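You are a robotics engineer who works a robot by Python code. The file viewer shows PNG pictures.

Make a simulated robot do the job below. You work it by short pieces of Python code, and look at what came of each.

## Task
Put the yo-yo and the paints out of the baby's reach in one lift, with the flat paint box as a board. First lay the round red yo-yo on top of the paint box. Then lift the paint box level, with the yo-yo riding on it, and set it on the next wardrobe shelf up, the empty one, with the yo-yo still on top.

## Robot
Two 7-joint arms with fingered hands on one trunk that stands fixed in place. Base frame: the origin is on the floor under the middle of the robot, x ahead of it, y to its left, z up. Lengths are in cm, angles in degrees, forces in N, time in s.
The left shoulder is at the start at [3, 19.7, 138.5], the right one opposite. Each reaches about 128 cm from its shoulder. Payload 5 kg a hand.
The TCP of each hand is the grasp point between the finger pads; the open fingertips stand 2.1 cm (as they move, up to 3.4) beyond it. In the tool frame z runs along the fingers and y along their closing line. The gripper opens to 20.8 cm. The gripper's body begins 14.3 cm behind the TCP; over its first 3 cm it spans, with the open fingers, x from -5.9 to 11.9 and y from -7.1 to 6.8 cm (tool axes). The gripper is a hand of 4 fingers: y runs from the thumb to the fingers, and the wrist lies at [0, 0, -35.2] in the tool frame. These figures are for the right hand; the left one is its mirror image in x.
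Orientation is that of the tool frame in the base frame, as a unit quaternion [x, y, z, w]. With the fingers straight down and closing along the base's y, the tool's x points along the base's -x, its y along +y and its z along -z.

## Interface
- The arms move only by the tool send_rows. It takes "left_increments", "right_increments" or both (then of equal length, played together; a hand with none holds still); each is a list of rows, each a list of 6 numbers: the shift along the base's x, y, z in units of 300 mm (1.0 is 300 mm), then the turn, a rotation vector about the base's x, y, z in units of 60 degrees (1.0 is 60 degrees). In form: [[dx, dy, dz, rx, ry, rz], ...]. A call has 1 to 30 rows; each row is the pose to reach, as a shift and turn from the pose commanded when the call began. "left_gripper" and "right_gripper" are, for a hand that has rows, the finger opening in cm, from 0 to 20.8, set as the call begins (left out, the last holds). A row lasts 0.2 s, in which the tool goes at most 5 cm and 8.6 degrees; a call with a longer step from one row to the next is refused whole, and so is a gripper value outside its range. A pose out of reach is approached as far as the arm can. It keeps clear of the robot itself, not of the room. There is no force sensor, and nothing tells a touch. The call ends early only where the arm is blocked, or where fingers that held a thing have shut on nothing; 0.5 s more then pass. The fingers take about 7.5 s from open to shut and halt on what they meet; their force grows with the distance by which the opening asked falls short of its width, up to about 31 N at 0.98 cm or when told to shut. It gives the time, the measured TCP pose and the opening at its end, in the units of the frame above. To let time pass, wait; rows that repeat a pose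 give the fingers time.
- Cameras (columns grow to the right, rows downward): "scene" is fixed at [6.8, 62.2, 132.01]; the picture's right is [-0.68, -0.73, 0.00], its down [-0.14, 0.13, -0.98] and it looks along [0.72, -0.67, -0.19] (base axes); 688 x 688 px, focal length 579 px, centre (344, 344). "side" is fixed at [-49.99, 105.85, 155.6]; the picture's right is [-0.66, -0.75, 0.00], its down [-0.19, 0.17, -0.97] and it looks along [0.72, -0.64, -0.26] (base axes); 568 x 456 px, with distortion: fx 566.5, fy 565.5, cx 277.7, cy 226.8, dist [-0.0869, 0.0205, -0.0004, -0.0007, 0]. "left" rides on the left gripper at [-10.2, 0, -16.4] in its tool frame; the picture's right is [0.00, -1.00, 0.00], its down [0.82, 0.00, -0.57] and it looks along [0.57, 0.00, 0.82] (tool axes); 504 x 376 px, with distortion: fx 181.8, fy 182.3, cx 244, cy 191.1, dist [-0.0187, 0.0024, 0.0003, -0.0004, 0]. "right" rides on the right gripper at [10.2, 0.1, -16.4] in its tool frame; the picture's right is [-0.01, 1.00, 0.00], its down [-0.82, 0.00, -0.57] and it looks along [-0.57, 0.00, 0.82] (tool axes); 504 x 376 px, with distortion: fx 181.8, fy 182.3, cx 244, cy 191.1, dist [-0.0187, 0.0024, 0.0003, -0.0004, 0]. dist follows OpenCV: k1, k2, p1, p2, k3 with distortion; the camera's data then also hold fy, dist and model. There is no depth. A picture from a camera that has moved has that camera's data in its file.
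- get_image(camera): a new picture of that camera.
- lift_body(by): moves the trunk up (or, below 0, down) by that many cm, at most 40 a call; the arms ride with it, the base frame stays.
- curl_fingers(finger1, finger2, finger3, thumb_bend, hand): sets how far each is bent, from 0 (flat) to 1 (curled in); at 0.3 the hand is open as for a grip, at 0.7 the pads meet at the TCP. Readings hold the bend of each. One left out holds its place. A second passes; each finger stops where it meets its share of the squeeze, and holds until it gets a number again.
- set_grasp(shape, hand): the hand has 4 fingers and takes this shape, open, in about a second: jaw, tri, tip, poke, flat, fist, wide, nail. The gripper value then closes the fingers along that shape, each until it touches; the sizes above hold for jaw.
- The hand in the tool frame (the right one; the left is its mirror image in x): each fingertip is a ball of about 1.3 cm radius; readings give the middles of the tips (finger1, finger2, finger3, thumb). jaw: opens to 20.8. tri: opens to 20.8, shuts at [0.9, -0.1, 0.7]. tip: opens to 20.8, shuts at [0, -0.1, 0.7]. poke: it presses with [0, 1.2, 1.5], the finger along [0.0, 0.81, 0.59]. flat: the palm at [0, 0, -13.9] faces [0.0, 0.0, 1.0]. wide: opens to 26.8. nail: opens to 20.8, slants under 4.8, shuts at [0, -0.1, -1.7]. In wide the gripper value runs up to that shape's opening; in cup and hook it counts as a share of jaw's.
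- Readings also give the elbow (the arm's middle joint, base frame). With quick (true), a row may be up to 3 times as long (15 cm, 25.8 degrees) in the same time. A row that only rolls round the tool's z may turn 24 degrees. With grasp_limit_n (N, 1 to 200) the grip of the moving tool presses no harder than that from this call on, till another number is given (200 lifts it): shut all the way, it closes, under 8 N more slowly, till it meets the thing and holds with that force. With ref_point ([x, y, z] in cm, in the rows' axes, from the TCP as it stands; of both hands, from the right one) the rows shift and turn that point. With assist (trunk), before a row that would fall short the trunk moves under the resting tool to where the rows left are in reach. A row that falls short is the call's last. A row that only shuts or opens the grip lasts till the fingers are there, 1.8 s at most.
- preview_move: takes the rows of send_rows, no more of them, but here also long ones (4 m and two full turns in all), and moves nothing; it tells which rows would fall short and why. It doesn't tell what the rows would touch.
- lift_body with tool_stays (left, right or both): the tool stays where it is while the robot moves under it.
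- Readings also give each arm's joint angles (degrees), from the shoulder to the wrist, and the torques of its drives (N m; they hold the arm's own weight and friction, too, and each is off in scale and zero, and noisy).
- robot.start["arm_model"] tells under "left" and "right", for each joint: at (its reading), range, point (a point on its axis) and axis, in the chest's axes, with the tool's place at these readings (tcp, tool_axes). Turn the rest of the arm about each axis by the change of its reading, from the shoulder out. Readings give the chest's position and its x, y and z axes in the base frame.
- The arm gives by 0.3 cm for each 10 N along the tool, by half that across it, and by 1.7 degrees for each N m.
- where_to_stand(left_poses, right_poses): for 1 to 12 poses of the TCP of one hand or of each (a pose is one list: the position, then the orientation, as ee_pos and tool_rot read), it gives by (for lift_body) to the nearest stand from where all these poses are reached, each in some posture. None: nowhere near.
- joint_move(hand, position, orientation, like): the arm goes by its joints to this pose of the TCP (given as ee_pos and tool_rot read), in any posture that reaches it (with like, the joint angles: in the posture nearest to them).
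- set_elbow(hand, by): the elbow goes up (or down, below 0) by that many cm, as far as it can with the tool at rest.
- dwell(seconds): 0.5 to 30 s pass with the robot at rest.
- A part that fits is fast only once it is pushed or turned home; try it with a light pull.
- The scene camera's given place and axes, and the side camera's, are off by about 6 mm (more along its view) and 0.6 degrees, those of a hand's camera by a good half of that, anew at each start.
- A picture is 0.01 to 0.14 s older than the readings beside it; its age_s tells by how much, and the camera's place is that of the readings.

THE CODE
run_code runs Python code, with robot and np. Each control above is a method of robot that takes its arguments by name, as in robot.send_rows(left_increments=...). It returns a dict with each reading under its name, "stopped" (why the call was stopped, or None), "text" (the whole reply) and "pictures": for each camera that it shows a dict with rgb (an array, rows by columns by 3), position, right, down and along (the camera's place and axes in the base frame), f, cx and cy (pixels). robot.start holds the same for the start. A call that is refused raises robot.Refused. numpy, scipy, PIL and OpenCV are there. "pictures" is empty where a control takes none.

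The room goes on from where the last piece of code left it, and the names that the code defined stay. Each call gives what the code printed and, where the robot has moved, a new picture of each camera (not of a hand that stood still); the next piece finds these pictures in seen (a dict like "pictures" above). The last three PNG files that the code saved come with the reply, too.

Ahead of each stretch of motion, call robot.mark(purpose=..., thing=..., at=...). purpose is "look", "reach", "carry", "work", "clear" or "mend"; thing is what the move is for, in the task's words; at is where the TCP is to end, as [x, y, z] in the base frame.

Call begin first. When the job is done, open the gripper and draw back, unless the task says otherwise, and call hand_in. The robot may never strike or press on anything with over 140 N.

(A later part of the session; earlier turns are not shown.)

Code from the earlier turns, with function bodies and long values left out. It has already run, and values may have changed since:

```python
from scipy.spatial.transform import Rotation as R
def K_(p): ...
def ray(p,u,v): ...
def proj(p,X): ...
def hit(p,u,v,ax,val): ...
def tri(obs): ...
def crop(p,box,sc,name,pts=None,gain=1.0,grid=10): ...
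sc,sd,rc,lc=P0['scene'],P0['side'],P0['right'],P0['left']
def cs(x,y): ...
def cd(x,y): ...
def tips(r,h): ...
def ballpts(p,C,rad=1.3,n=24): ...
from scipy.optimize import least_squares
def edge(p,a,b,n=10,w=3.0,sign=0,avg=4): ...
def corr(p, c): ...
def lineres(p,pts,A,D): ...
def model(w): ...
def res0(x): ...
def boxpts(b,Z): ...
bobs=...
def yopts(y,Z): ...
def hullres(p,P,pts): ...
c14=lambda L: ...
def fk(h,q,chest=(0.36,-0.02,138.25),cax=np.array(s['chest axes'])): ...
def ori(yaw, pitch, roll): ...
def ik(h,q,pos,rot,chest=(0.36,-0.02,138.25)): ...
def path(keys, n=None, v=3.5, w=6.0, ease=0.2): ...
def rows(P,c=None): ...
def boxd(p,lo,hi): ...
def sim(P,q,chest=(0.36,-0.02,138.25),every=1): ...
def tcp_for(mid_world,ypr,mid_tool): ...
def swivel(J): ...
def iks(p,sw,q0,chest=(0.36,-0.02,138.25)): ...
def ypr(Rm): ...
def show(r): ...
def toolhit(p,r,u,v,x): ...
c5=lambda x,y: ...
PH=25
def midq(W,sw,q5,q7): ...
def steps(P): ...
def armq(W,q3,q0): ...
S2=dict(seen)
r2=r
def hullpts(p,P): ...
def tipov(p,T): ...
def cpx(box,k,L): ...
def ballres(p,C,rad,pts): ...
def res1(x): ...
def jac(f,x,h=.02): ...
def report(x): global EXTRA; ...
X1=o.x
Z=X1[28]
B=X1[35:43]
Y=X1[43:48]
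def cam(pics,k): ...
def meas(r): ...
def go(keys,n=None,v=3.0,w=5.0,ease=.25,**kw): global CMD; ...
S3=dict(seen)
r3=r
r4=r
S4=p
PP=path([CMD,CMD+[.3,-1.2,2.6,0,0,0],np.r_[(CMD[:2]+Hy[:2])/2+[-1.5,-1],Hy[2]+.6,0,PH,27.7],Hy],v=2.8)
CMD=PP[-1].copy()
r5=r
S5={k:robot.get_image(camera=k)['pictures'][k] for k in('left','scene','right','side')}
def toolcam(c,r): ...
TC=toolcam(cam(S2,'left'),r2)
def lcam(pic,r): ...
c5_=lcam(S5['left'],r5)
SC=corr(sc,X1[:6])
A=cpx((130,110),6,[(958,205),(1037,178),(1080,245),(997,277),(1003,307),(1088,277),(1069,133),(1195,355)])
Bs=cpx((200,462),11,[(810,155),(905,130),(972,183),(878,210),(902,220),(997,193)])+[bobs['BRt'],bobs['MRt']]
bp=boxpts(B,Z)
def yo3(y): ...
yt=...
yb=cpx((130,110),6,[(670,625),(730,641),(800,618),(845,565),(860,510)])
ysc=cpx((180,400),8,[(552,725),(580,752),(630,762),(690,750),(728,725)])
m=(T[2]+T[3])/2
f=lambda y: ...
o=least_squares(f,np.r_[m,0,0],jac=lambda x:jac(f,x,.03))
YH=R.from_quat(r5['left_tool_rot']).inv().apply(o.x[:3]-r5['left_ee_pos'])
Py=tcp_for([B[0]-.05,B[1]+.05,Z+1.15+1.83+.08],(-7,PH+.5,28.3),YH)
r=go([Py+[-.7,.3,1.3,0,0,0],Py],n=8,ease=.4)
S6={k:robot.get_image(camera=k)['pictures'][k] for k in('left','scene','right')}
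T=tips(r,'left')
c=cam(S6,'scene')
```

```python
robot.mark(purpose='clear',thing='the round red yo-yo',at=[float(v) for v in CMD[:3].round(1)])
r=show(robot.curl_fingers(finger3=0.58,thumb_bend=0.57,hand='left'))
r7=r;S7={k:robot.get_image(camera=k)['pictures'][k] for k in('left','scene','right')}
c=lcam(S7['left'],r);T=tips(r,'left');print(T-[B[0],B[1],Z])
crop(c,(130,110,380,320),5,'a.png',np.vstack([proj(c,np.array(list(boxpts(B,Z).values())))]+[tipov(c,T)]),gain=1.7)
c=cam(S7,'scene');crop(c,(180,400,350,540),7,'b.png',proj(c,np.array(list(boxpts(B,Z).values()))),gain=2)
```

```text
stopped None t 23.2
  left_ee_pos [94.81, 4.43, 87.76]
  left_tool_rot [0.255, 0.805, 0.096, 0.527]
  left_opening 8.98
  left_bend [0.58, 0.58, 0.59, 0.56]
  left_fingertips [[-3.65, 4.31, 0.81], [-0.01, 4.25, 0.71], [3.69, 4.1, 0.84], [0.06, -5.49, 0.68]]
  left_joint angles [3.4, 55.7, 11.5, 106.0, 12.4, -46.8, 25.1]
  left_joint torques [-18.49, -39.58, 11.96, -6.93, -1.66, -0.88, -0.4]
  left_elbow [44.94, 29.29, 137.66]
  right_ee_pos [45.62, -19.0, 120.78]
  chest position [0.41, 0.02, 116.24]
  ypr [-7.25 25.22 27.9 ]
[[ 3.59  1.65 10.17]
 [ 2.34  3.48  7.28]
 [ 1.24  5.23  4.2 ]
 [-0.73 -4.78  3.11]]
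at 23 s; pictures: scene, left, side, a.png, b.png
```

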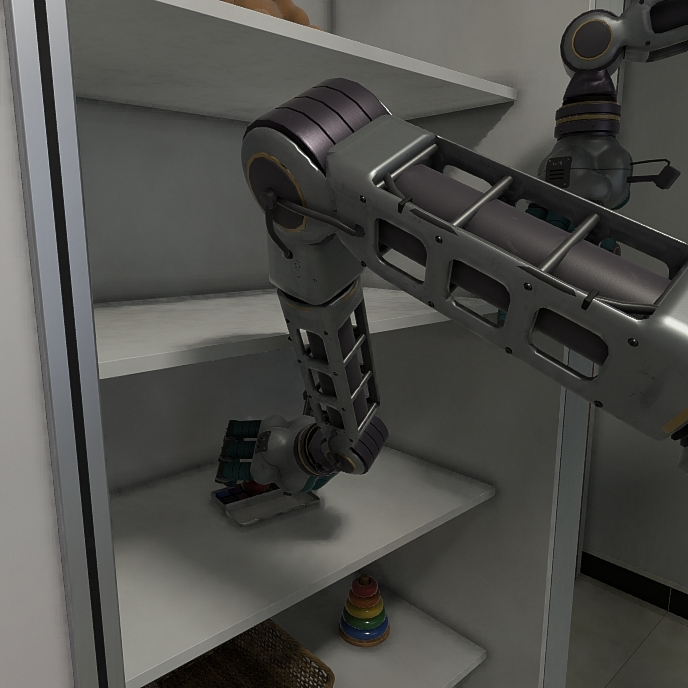

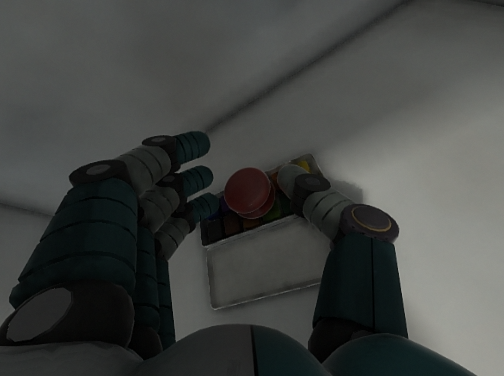

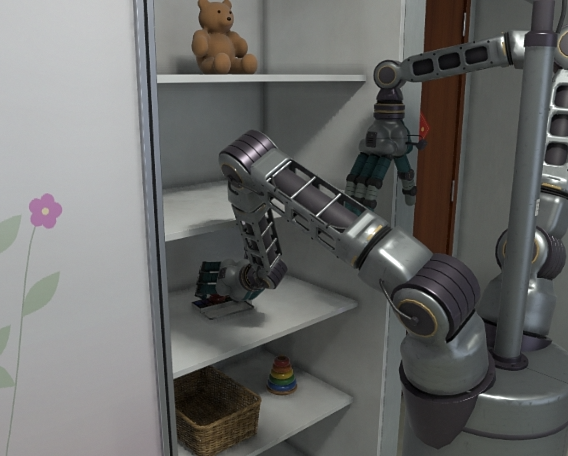

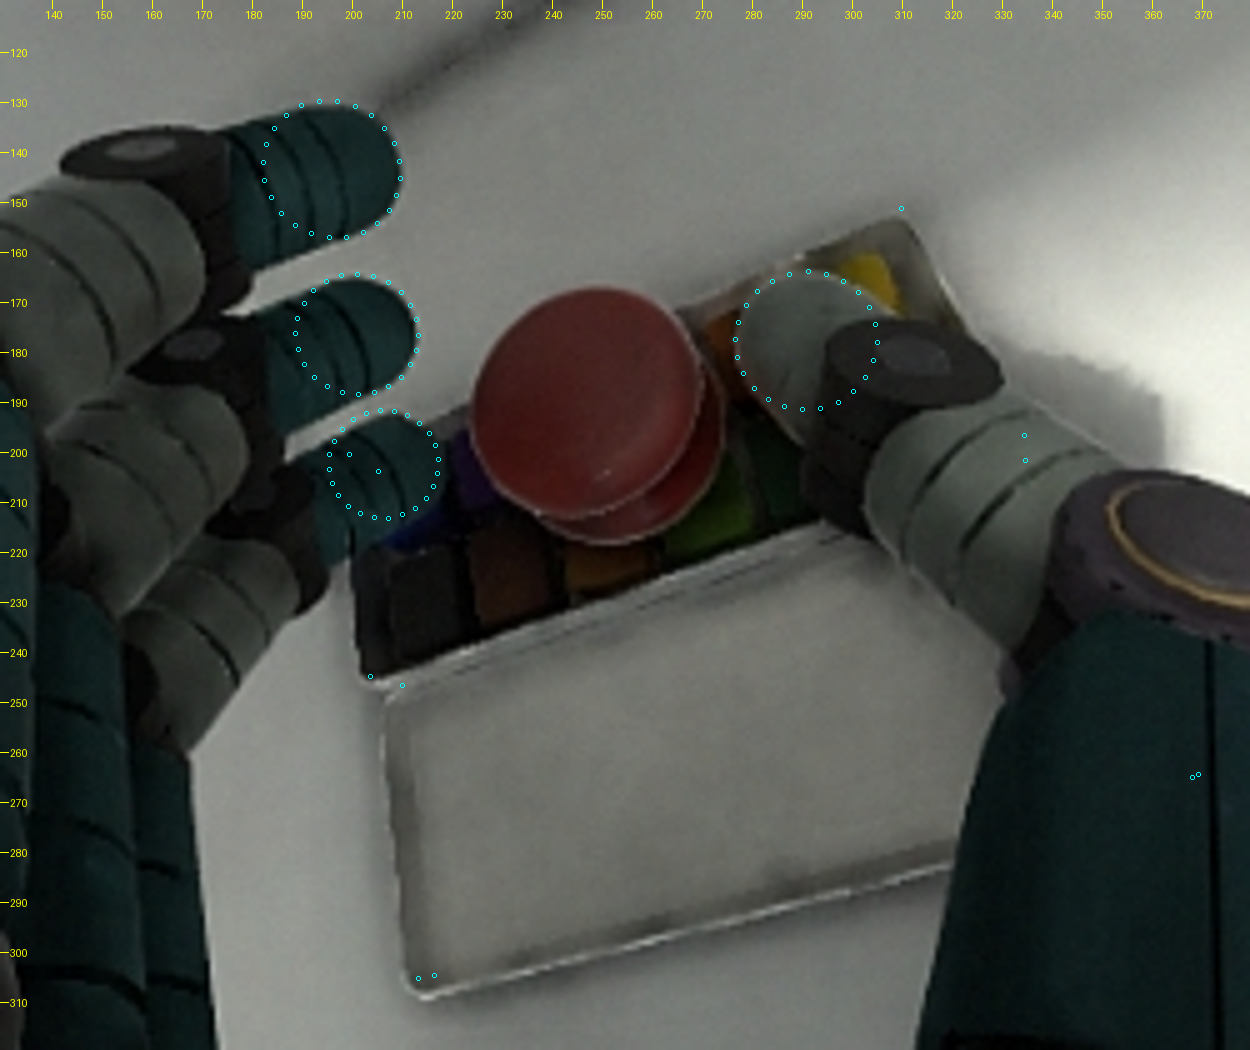

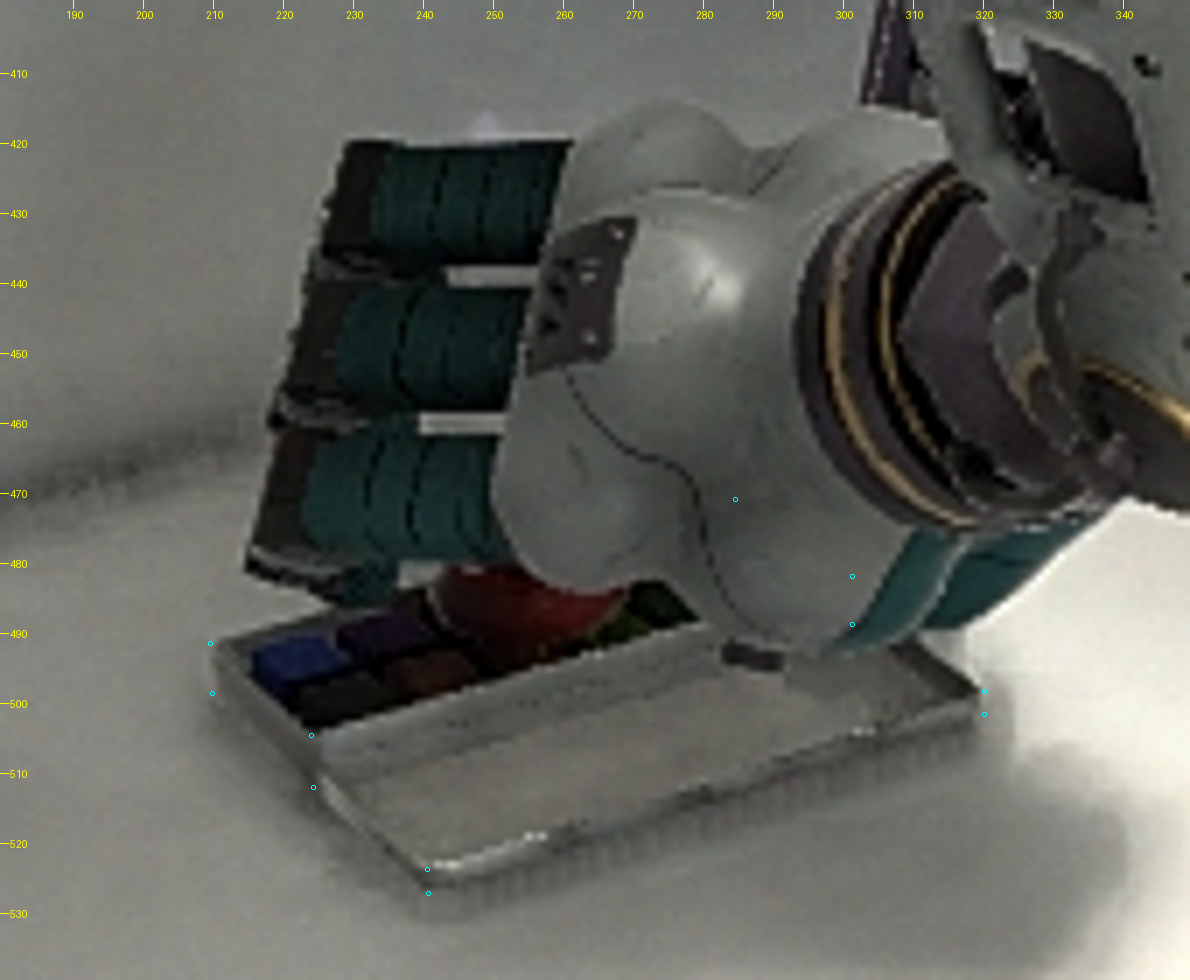

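```python
ex=np.array([np.cos(np.radians(-7)),np.sin(np.radians(-7)),0]);ey=np.array([-ex[1],ex[0],0])
Bc=np.array([B[0]-.15,B[1]+.05,Z])
MIDB=np.array([1.87,-.1,.68])
Gb=tcp_for(Bc-1.4*ex+[0,0,1.5],(-7,PH,10.7),MIDB)
robot.mark(purpose='reach',thing='the flat paint box',at=[float(v) for v in Gb[:3].round(1)])
K1=tcp_for([B[0]+.1,B[1]+.3,Z+4.2],(-7,PH,20),[1.87,-.7,.76])
r=go([K1],n=3,ease=.2)
K2=tcp_for(Bc-1.4*ex+[0,0,4.0],(-7,PH,10.3),MIDB)
r=go([K2],n=10,ease=.2,left_gripper=18.2)
r8=r;S8={k:robot.get_image(camera=k)['pictures'][k] for k in('left','scene','right')}
c=lcam(S8['left'],r);T=tips(r,'left');print(T-[B[0],B[1],Z])
crop(c,(120,130,370,300),6,'a.png',np.vstack([proj(c,np.array(list(boxpts(B,Z).values())))]+[tipov(c,T)]),gain=1.9)
c=cam(S8,'scene');crop(c,(170,400,350,540),7,'b.png',np.vstack([proj(c,np.array(list(boxpts(B,Z).values())))]+[tipov(c,T)]),gain=2)
```

```text
stopped None t 24.3
  left_ee_pos [94.76, 4.55, 88.24]
  left_tool_rot [0.196, 0.82, 0.059, 0.534]
  left_opening 9.07
  left_bend [0.58, 0.58, 0.57, 0.56]
  left_fingertips [[-3.65, 4.31, 0.81], [-0.01, 4.25, 0.71], [3.74, 4.5, 0.78], [-0.03, -5.58, 0.67]]
  left_joint angles [5.7, 55.6, 14.5, 106.3, 13.1, -47.5, 30.4]
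  left_joint torques [-18.55, -47.16, 13.63, -11.56, -2.37, -3.84, -0.19]
  left_elbow [44.73, 30.89, 137.54]
  right_ee_pos [45.65, -19.02, 120.77]
  chest position [0.47, -0.0, 116.23]
  ypr [-7.14 24.99 19.75]
  cmd [94.68  4.79 88.32 -7.   25.   20.  ] err [ 0.08 -0.24 -0.08 -0.14 -0.01 -0.25] 3
stopped None t 26.6
  left_ee_pos [93.19, 4.29, 88.01]
  left_tool_rot [0.13, 0.834, 0.015, 0.536]
  left_opening 18.21
  left_bend [0.35, 0.35, 0.35, 0.35]
  left_fingertips [[-3.66, 10.27, 0.92], [-0.04, 10.25, 0.89], [3.72, 10.32, 0.93], [-0.07, -10.73, 0.57]]
  left_joint angles [8.7, 55.9, 18.1, 108.8, 13.0, -49.7, 37.0]
  left_joint torques [-18.0, -47.01, 14.76, -10.14, -2.62, -3.64, -0.17]
  left_elbow [44.57, 32.35, 136.64]
  right_ee_pos [45.65, -19.02, 120.77]
  chest position [0.46, -0.0, 116.23]
  ypr [-7.26 25.15 10.46]
  cmd [93.03  4.45 87.96 -7.   25.   10.3 ] err [ 0.16 -0.16  0.05 -0.26  0.15  0.16] 10
[[  3.08   8.76  10.58]
 [  1.63   9.59   7.37]
 [  0.21  10.53   4.01]
 [ -2.85 -10.64   4.08]]
at 27 s; pictures: scene, left, side, a.png, b.png
```

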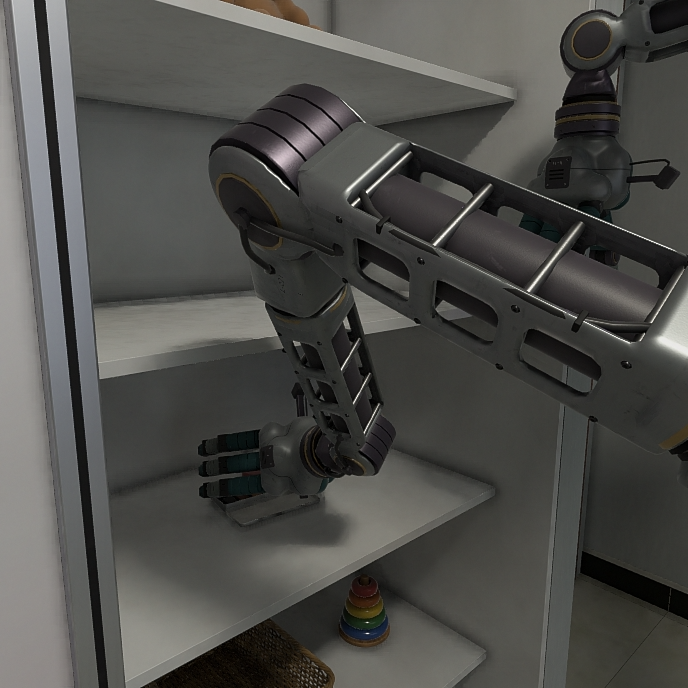

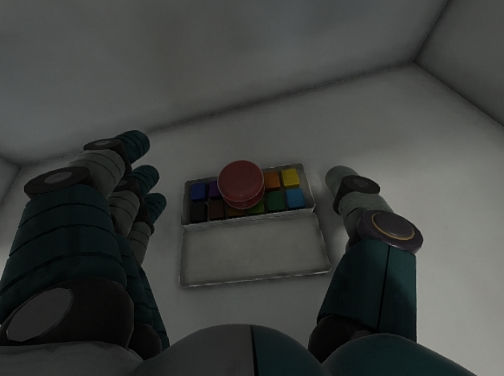

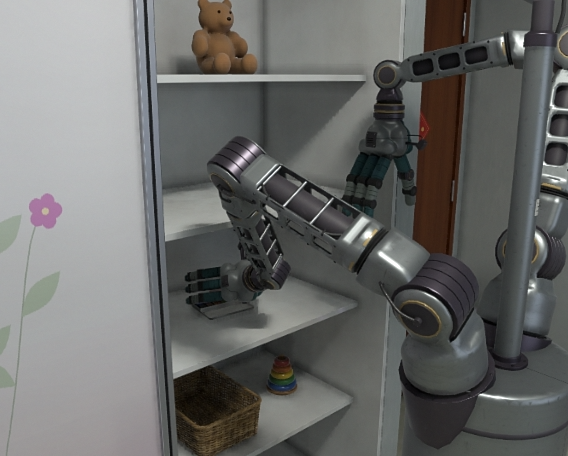

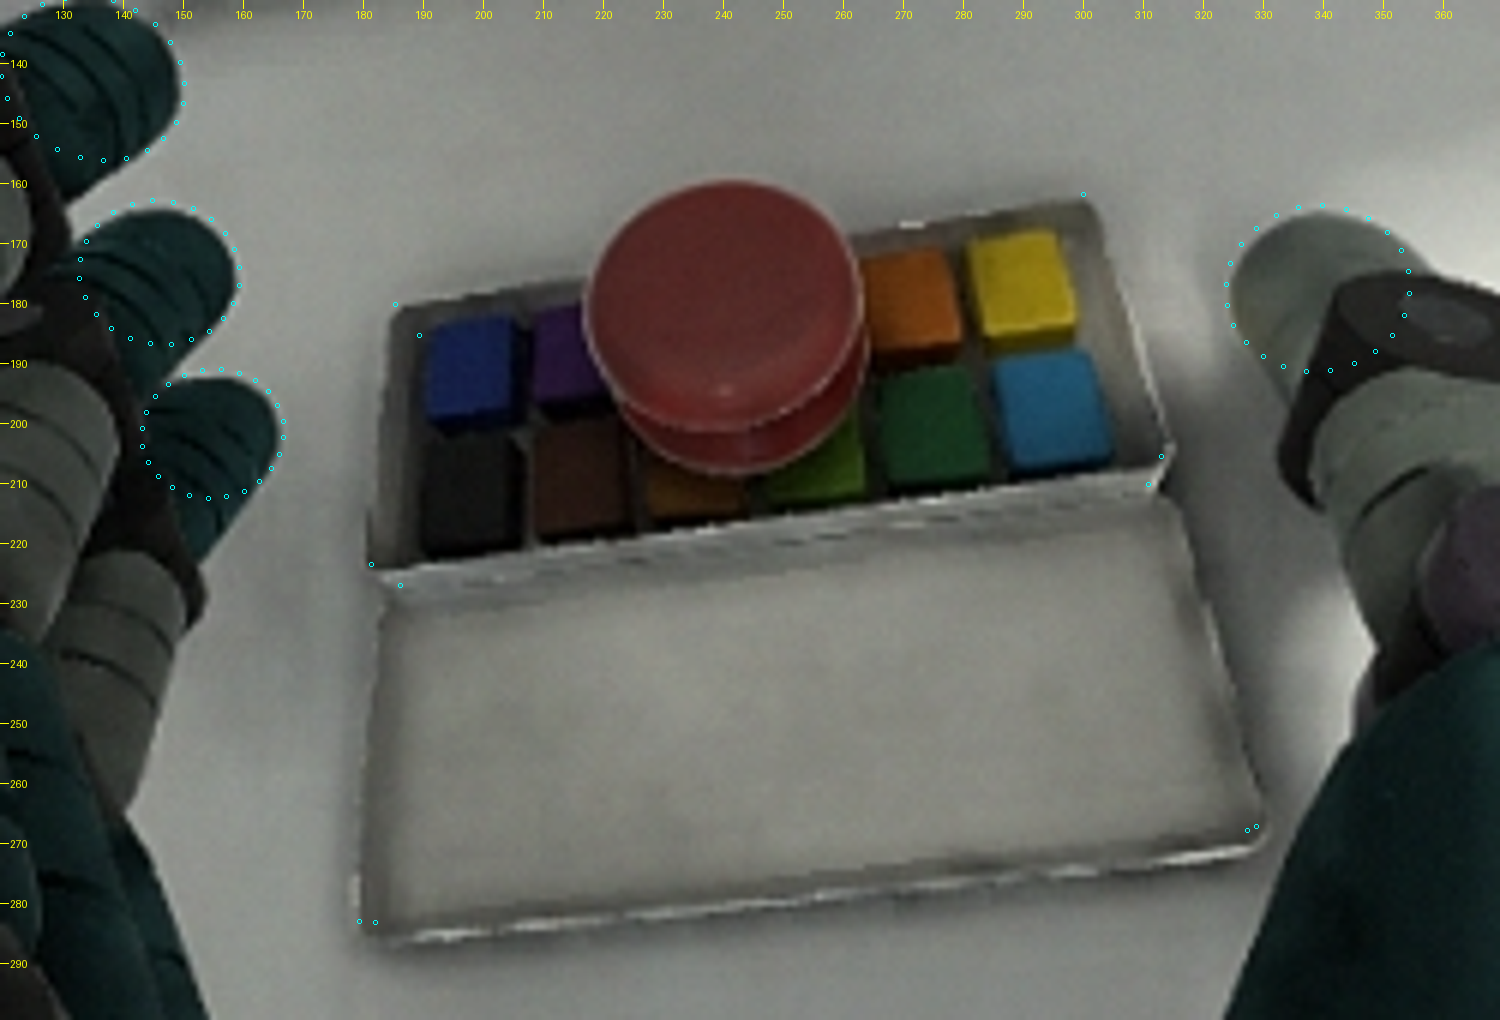

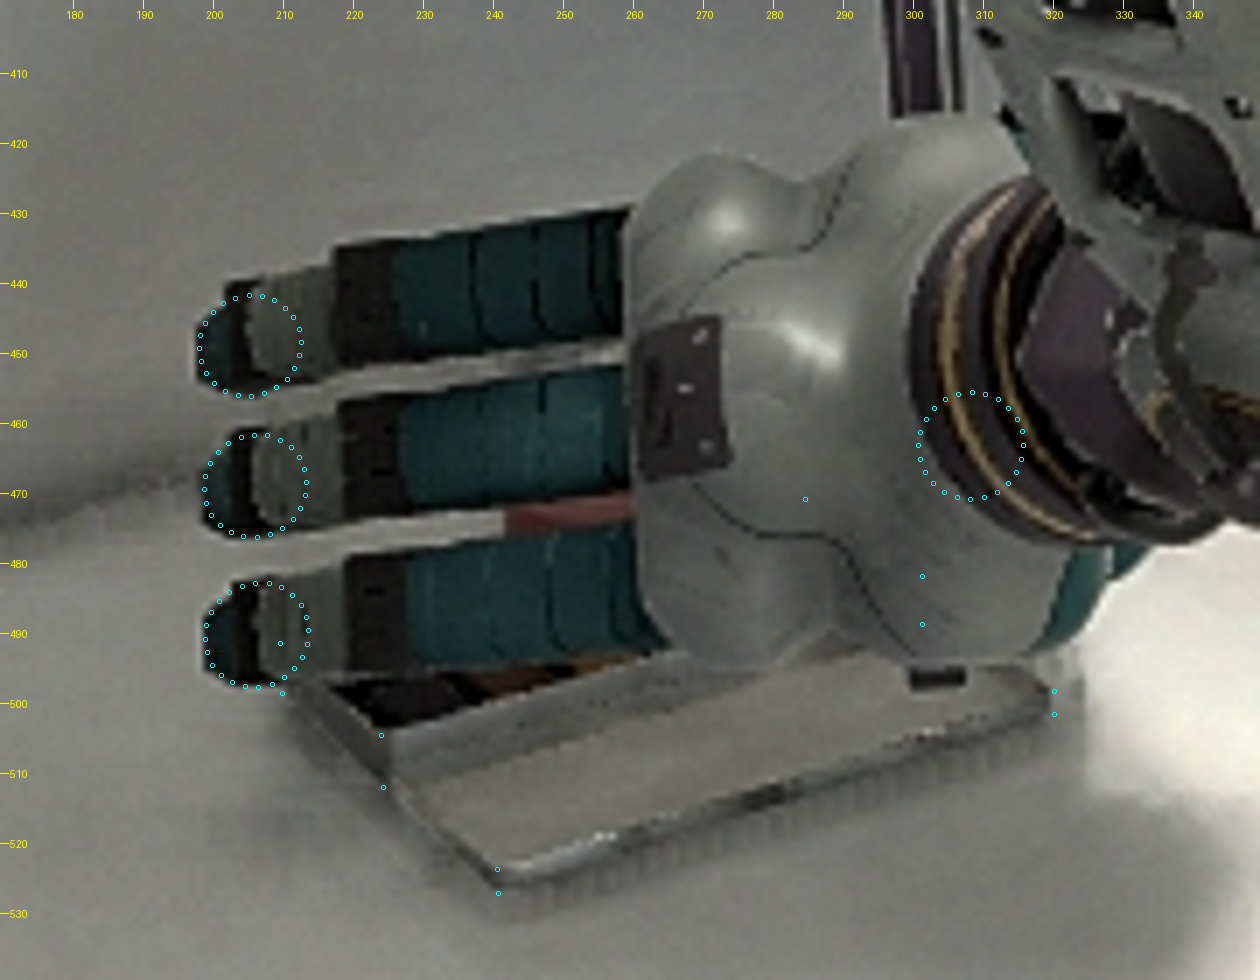

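```python
c8=lcam(S8['left'],r8)
ob8=dict(zip(['BLt','BRt','MLt','MRt','FLt','FRt'],cpx((120,130),6,[(391,306),(1094,197),(365,574),(1178,466),(352,946),(1275,848)])))
ob7=dict(zip(['BRt','MLt','FLt'],cpx((130,110),5,[(903,212),(359,690),(406,1003)])));c7=lcam(S7['left'],r7)
def f(x):
    b=np.r_[x[:5],1.45,x[5],.62];bp=boxpts(b,x[6])
    return np.concatenate([proj(c8,bp[k])[0]-v for k,v in ob8.items()]+[.5*(proj(c7,bp[k])[0]-v) for k,v in ob7.items()]+[proj(SC,bp[k])[0]-v+x[7:9] for k,v in bobs.items()]+[x[7:9]*.7])
o=least_squares(f,np.r_[B[:5],B[6],Z,0,0]);print(o.x,np.abs(o.fun).max(),o.fun[:12])
B2=np.r_[o.x[:5],1.45,o.x[5],.62];Zb=o.x[6]
yt=cpx((120,130),6,[(585,305),(610,235),(670,190),(735,179),(800,198),(848,245),(862,305),(838,375),(780,418),(715,430),(645,405),(600,360)])
yb=cpx((120,130),6,[(640,438),(690,467),(740,473),(800,453),(848,408),(868,350)])
f=lambda y:np.r_[hullres(c8,yo3(y)[1],yt),hullres(c8,yo3(y)[0],yb)]
o=least_squares(f,np.r_[B[:2],Z+3,0,0],jac=lambda x:jac(f,x,.03));print('yoyo',o.x-[*B2[:2],Zb,0,0],np.abs(o.fun).max())
T=tips(r8,'left');print(R.from_euler('z',-B2[2],degrees=True).apply(T-[*B2[:2],Zb]))
```

```text
[94.    4.46 -7.03 16.27  6.54  6.69 82.44 -1.2   1.4 ] 0.9811794723480032 [-0.26  0.28 -0.11 -0.09 -0.23  0.3  -0.48  0.05 -0.08 -0.35 -0.16  0.18]
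yoyo [ 0.3  -0.06  3.14  3.84  0.27] 0.6324204812898748
[[  2.41   9.16  10.12]
 [  0.87   9.8    6.91]
 [ -0.66  10.56   3.56]
 [ -1.11 -10.83   3.63]]
at 27 s; pictures: none, as the robot has not moved
```

```python
err=meas(r8)-CMD
Bc=np.array([94.12,4.47,82.25])
Gb=tcp_for(Bc-1.35*ex-.1*ey+[0,0,1.45],(-6.15,25.1,11.0),[1.83,-.2,.75])-err
r=go([Gb],n=6,ease=.4,left_gripper=17.2,grasp_limit_n=16)
r9=r;S9={k:robot.get_image(camera=k)['pictures'][k] for k in('left','scene','right')}
def view(S,r,b,z):
    c=lcam(S['left'],r);T=tips(r,'left');print(R.from_euler('z',-b[2],degrees=True).apply(T-[*b[:2],z]))
    bp=np.array(list(boxpts(b,z).values()))
    crop(c,(120,115,380,290),6,'a.png',np.vstack([proj(c,bp)]+[tipov(c,T)]),gain=1.9)
    c=cam(S,'scene');u,v=proj(c,bp).mean(0).astype(int);crop(c,(u-85,v-70,u+85,v+50),8,'b.png',proj(c,bp),gain=2.2)
    c=cam(S,'right');u,v=proj(c,bp).mean(0).astype(int);crop(c,(u-50,v-40,u+50,v+40),10,'c.png',proj(c,bp),gain=1.8)
view(S9,r,B2,Zb)
```

```text
stopped None t 28.3
  left_ee_pos [92.77, 4.43, 85.54]
  left_tool_rot [0.124, 0.835, 0.02, 0.535]
  left_opening 17.04
  left_bend [0.37, 0.37, 0.37, 0.37]
  left_fingertips [[-3.7, 9.9, 0.76], [-0.03, 9.93, 0.78], [3.75, 9.85, 0.78], [-0.02, -10.11, 0.61]]
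  left_joint angles [8.8, 58.3, 17.6, 108.3, 12.5, -52.0, 37.6]
  left_joint torques [-18.46, -46.86, 14.57, -9.84, -2.54, -3.56, -0.29]
  left_elbow [45.48, 31.77, 134.86]
  right_ee_pos [45.65, -19.02, 120.77]
  chest position [0.46, -0.0, 116.23]
  ypr [-6.31 25.23 10.59]
  cmd [92.69  4.54 85.63 -5.89 24.95 10.84] err [ 0.08 -0.11 -0.09 -0.41  0.28 -0.25] 6
[[  1.68   8.91   7.71]
 [  0.15   9.59   4.44]
 [ -1.44  10.19   1.07]
 [ -1.33 -10.12   1.18]]
at 28 s; pictures: scene, left, side, a.png, b.png, c.png
```

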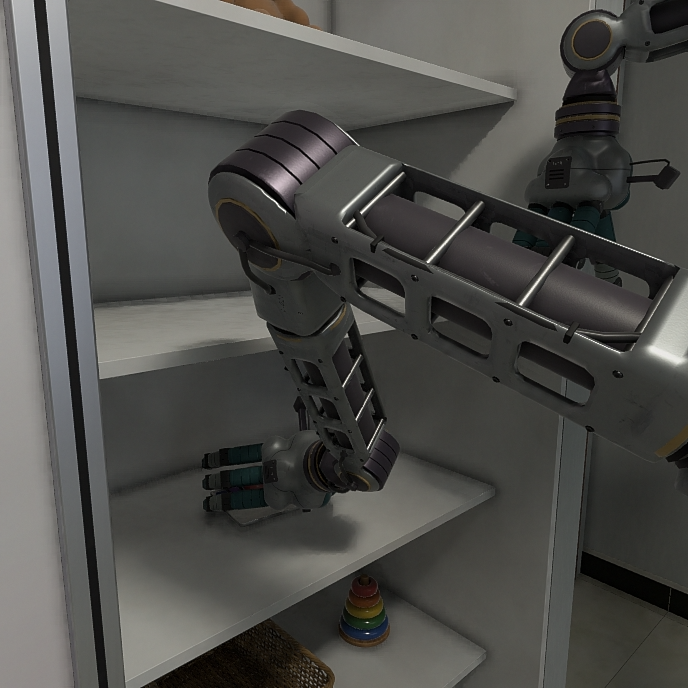

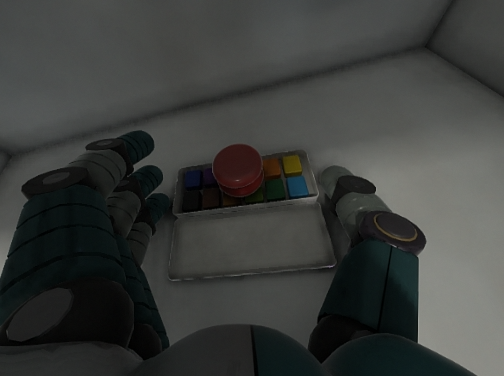

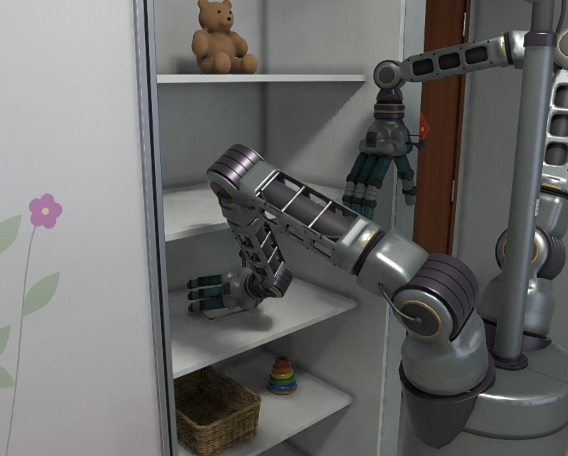

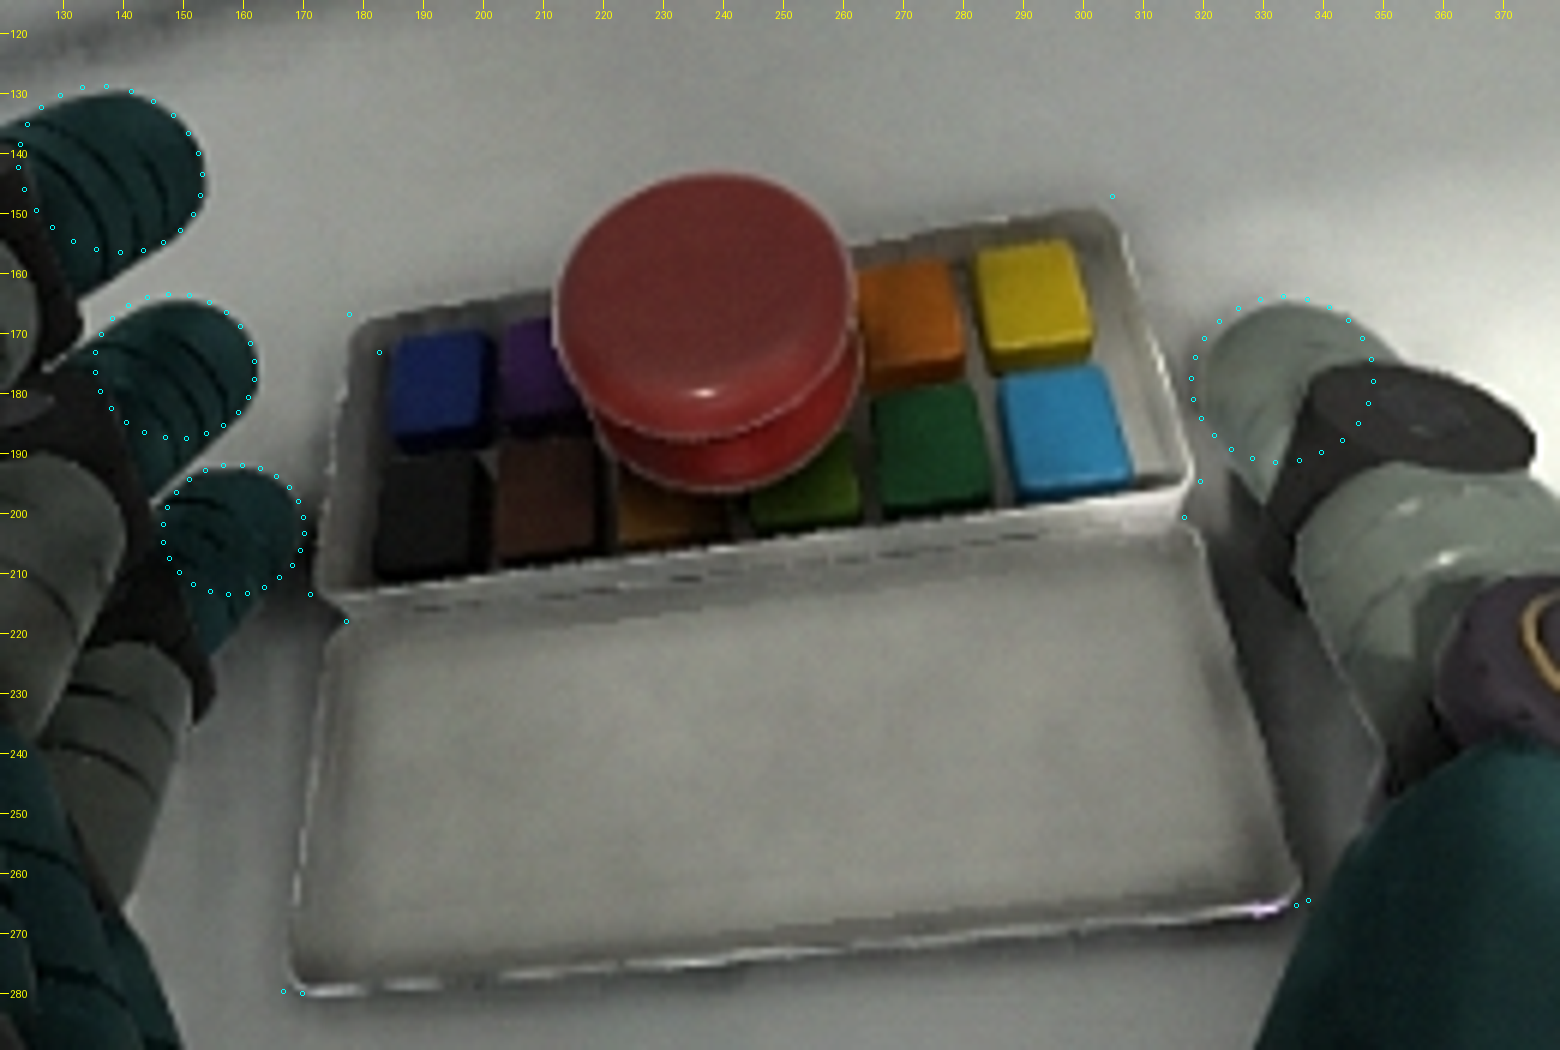

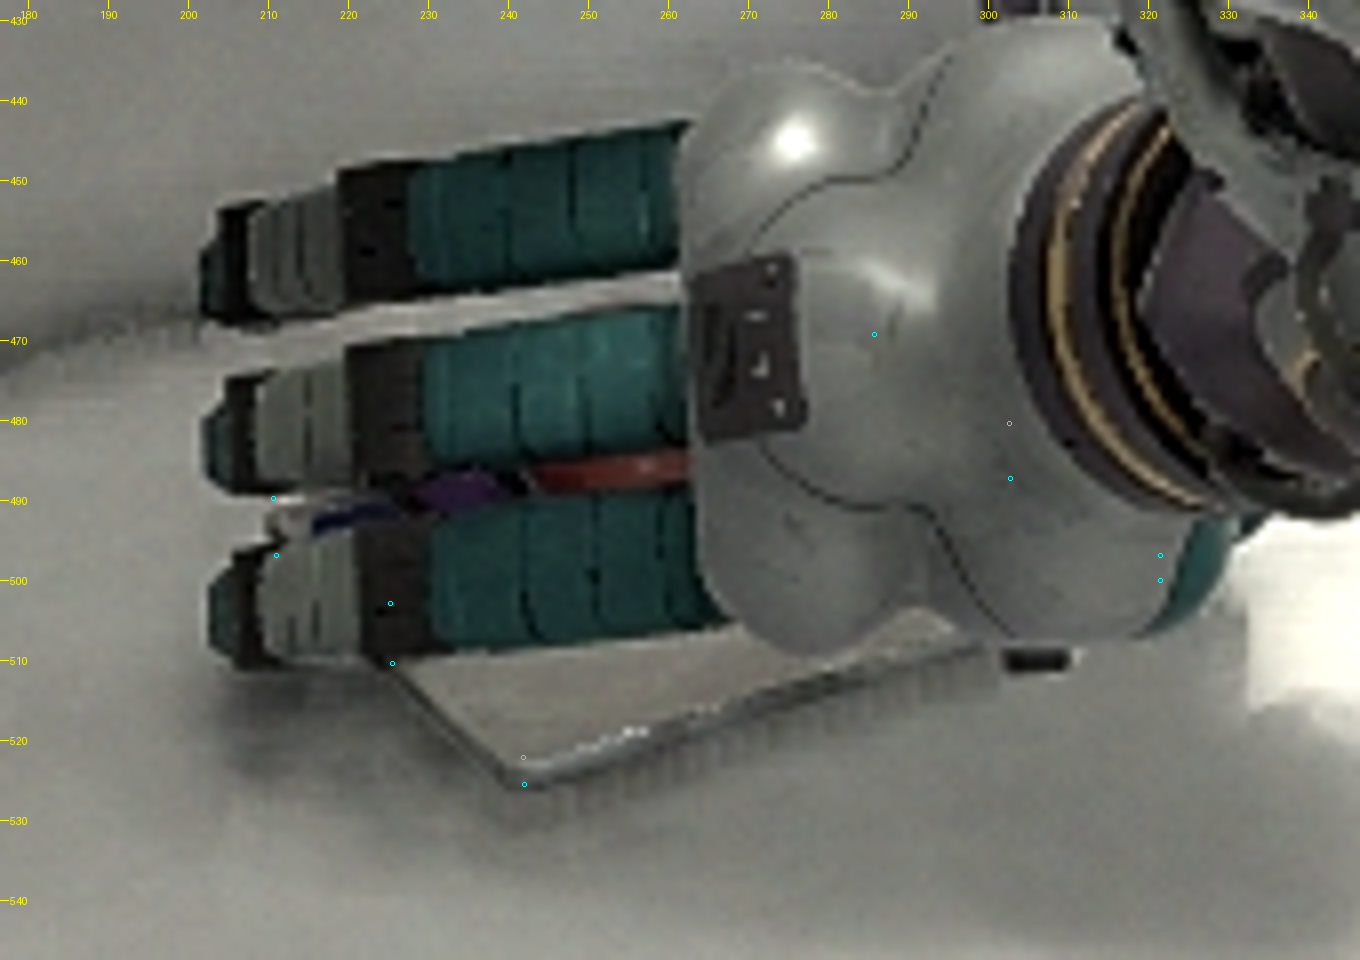

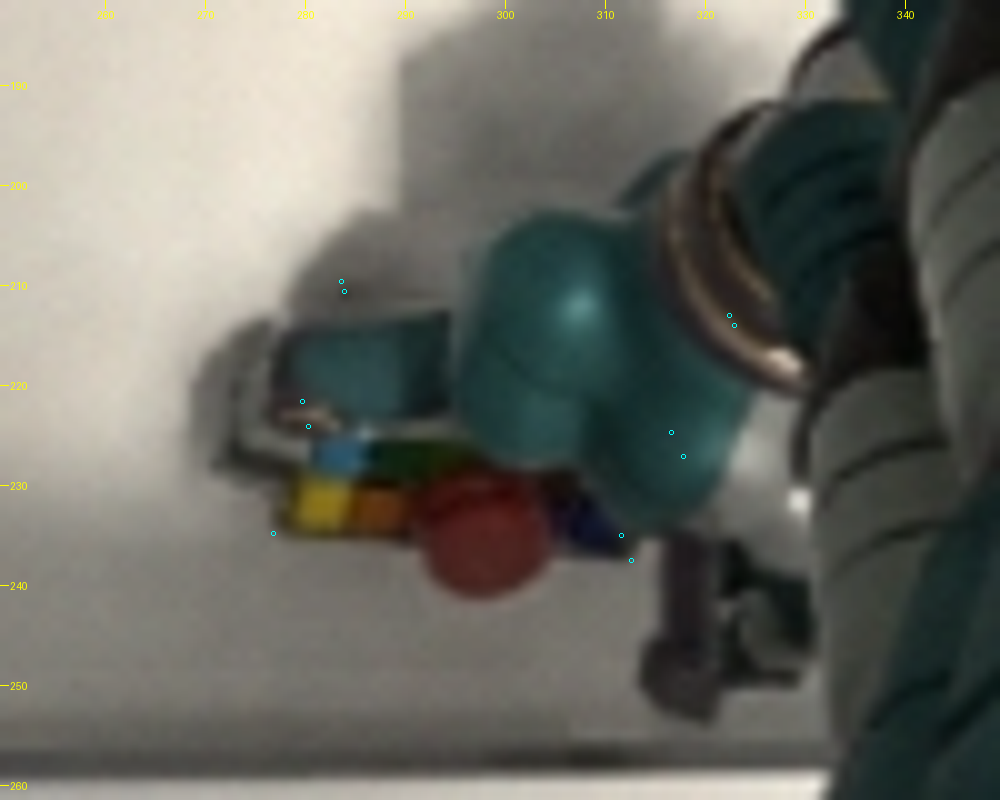

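```python
G=CMD+[0.05,0,-.22,0,0,0]
P=np.array([G,G,G,G,G,G])
r=show(robot.send_rows(left_increments=rows(P),left_gripper=14.3,grasp_limit_n=20));CMD=G.copy();print(meas(r)-CMD)
def pics(): return {k:robot.get_image(camera=k)['pictures'][k] for k in('left','scene','right','side')}
r10=r;S10=pics();B3=B2.copy();B3[:2]=[94.2,4.47];view(S10,r,B3,82.1)
```

```text
stopped None t 29.9
  left_ee_pos [92.69, 4.55, 85.36]
  left_tool_rot [0.122, 0.834, 0.021, 0.538]
  left_opening 13.71
  left_bend [0.46, 0.46, 0.39, 0.42]
  left_fingertips [[-3.65, 7.37, 0.94], [0.02, 7.32, 0.85], [3.71, 9.24, 0.68], [0.01, -9.09, 0.6]]
  left_joint angles [8.9, 58.6, 17.6, 108.2, 12.0, -52.4, 37.8]
  left_joint torques [-18.44, -45.41, 14.36, -8.17, -2.65, -2.89, -0.41]
  left_elbow [45.64, 32.12, 134.82]
  right_ee_pos [45.66, -19.01, 120.77]
  chest position [0.46, -0.0, 116.23]
  ypr [-6.09 24.86 10.56]
[-0.05  0.01 -0.05 -0.19 -0.09 -0.28]
[[ 1.31  6.52  7.35]
 [-0.3   7.12  4.1 ]
 [-1.87  9.65  1.2 ]
 [-1.52 -9.04  1.49]]
at 30 s; pictures: scene, left, side, a.png, b.png, c.png
```

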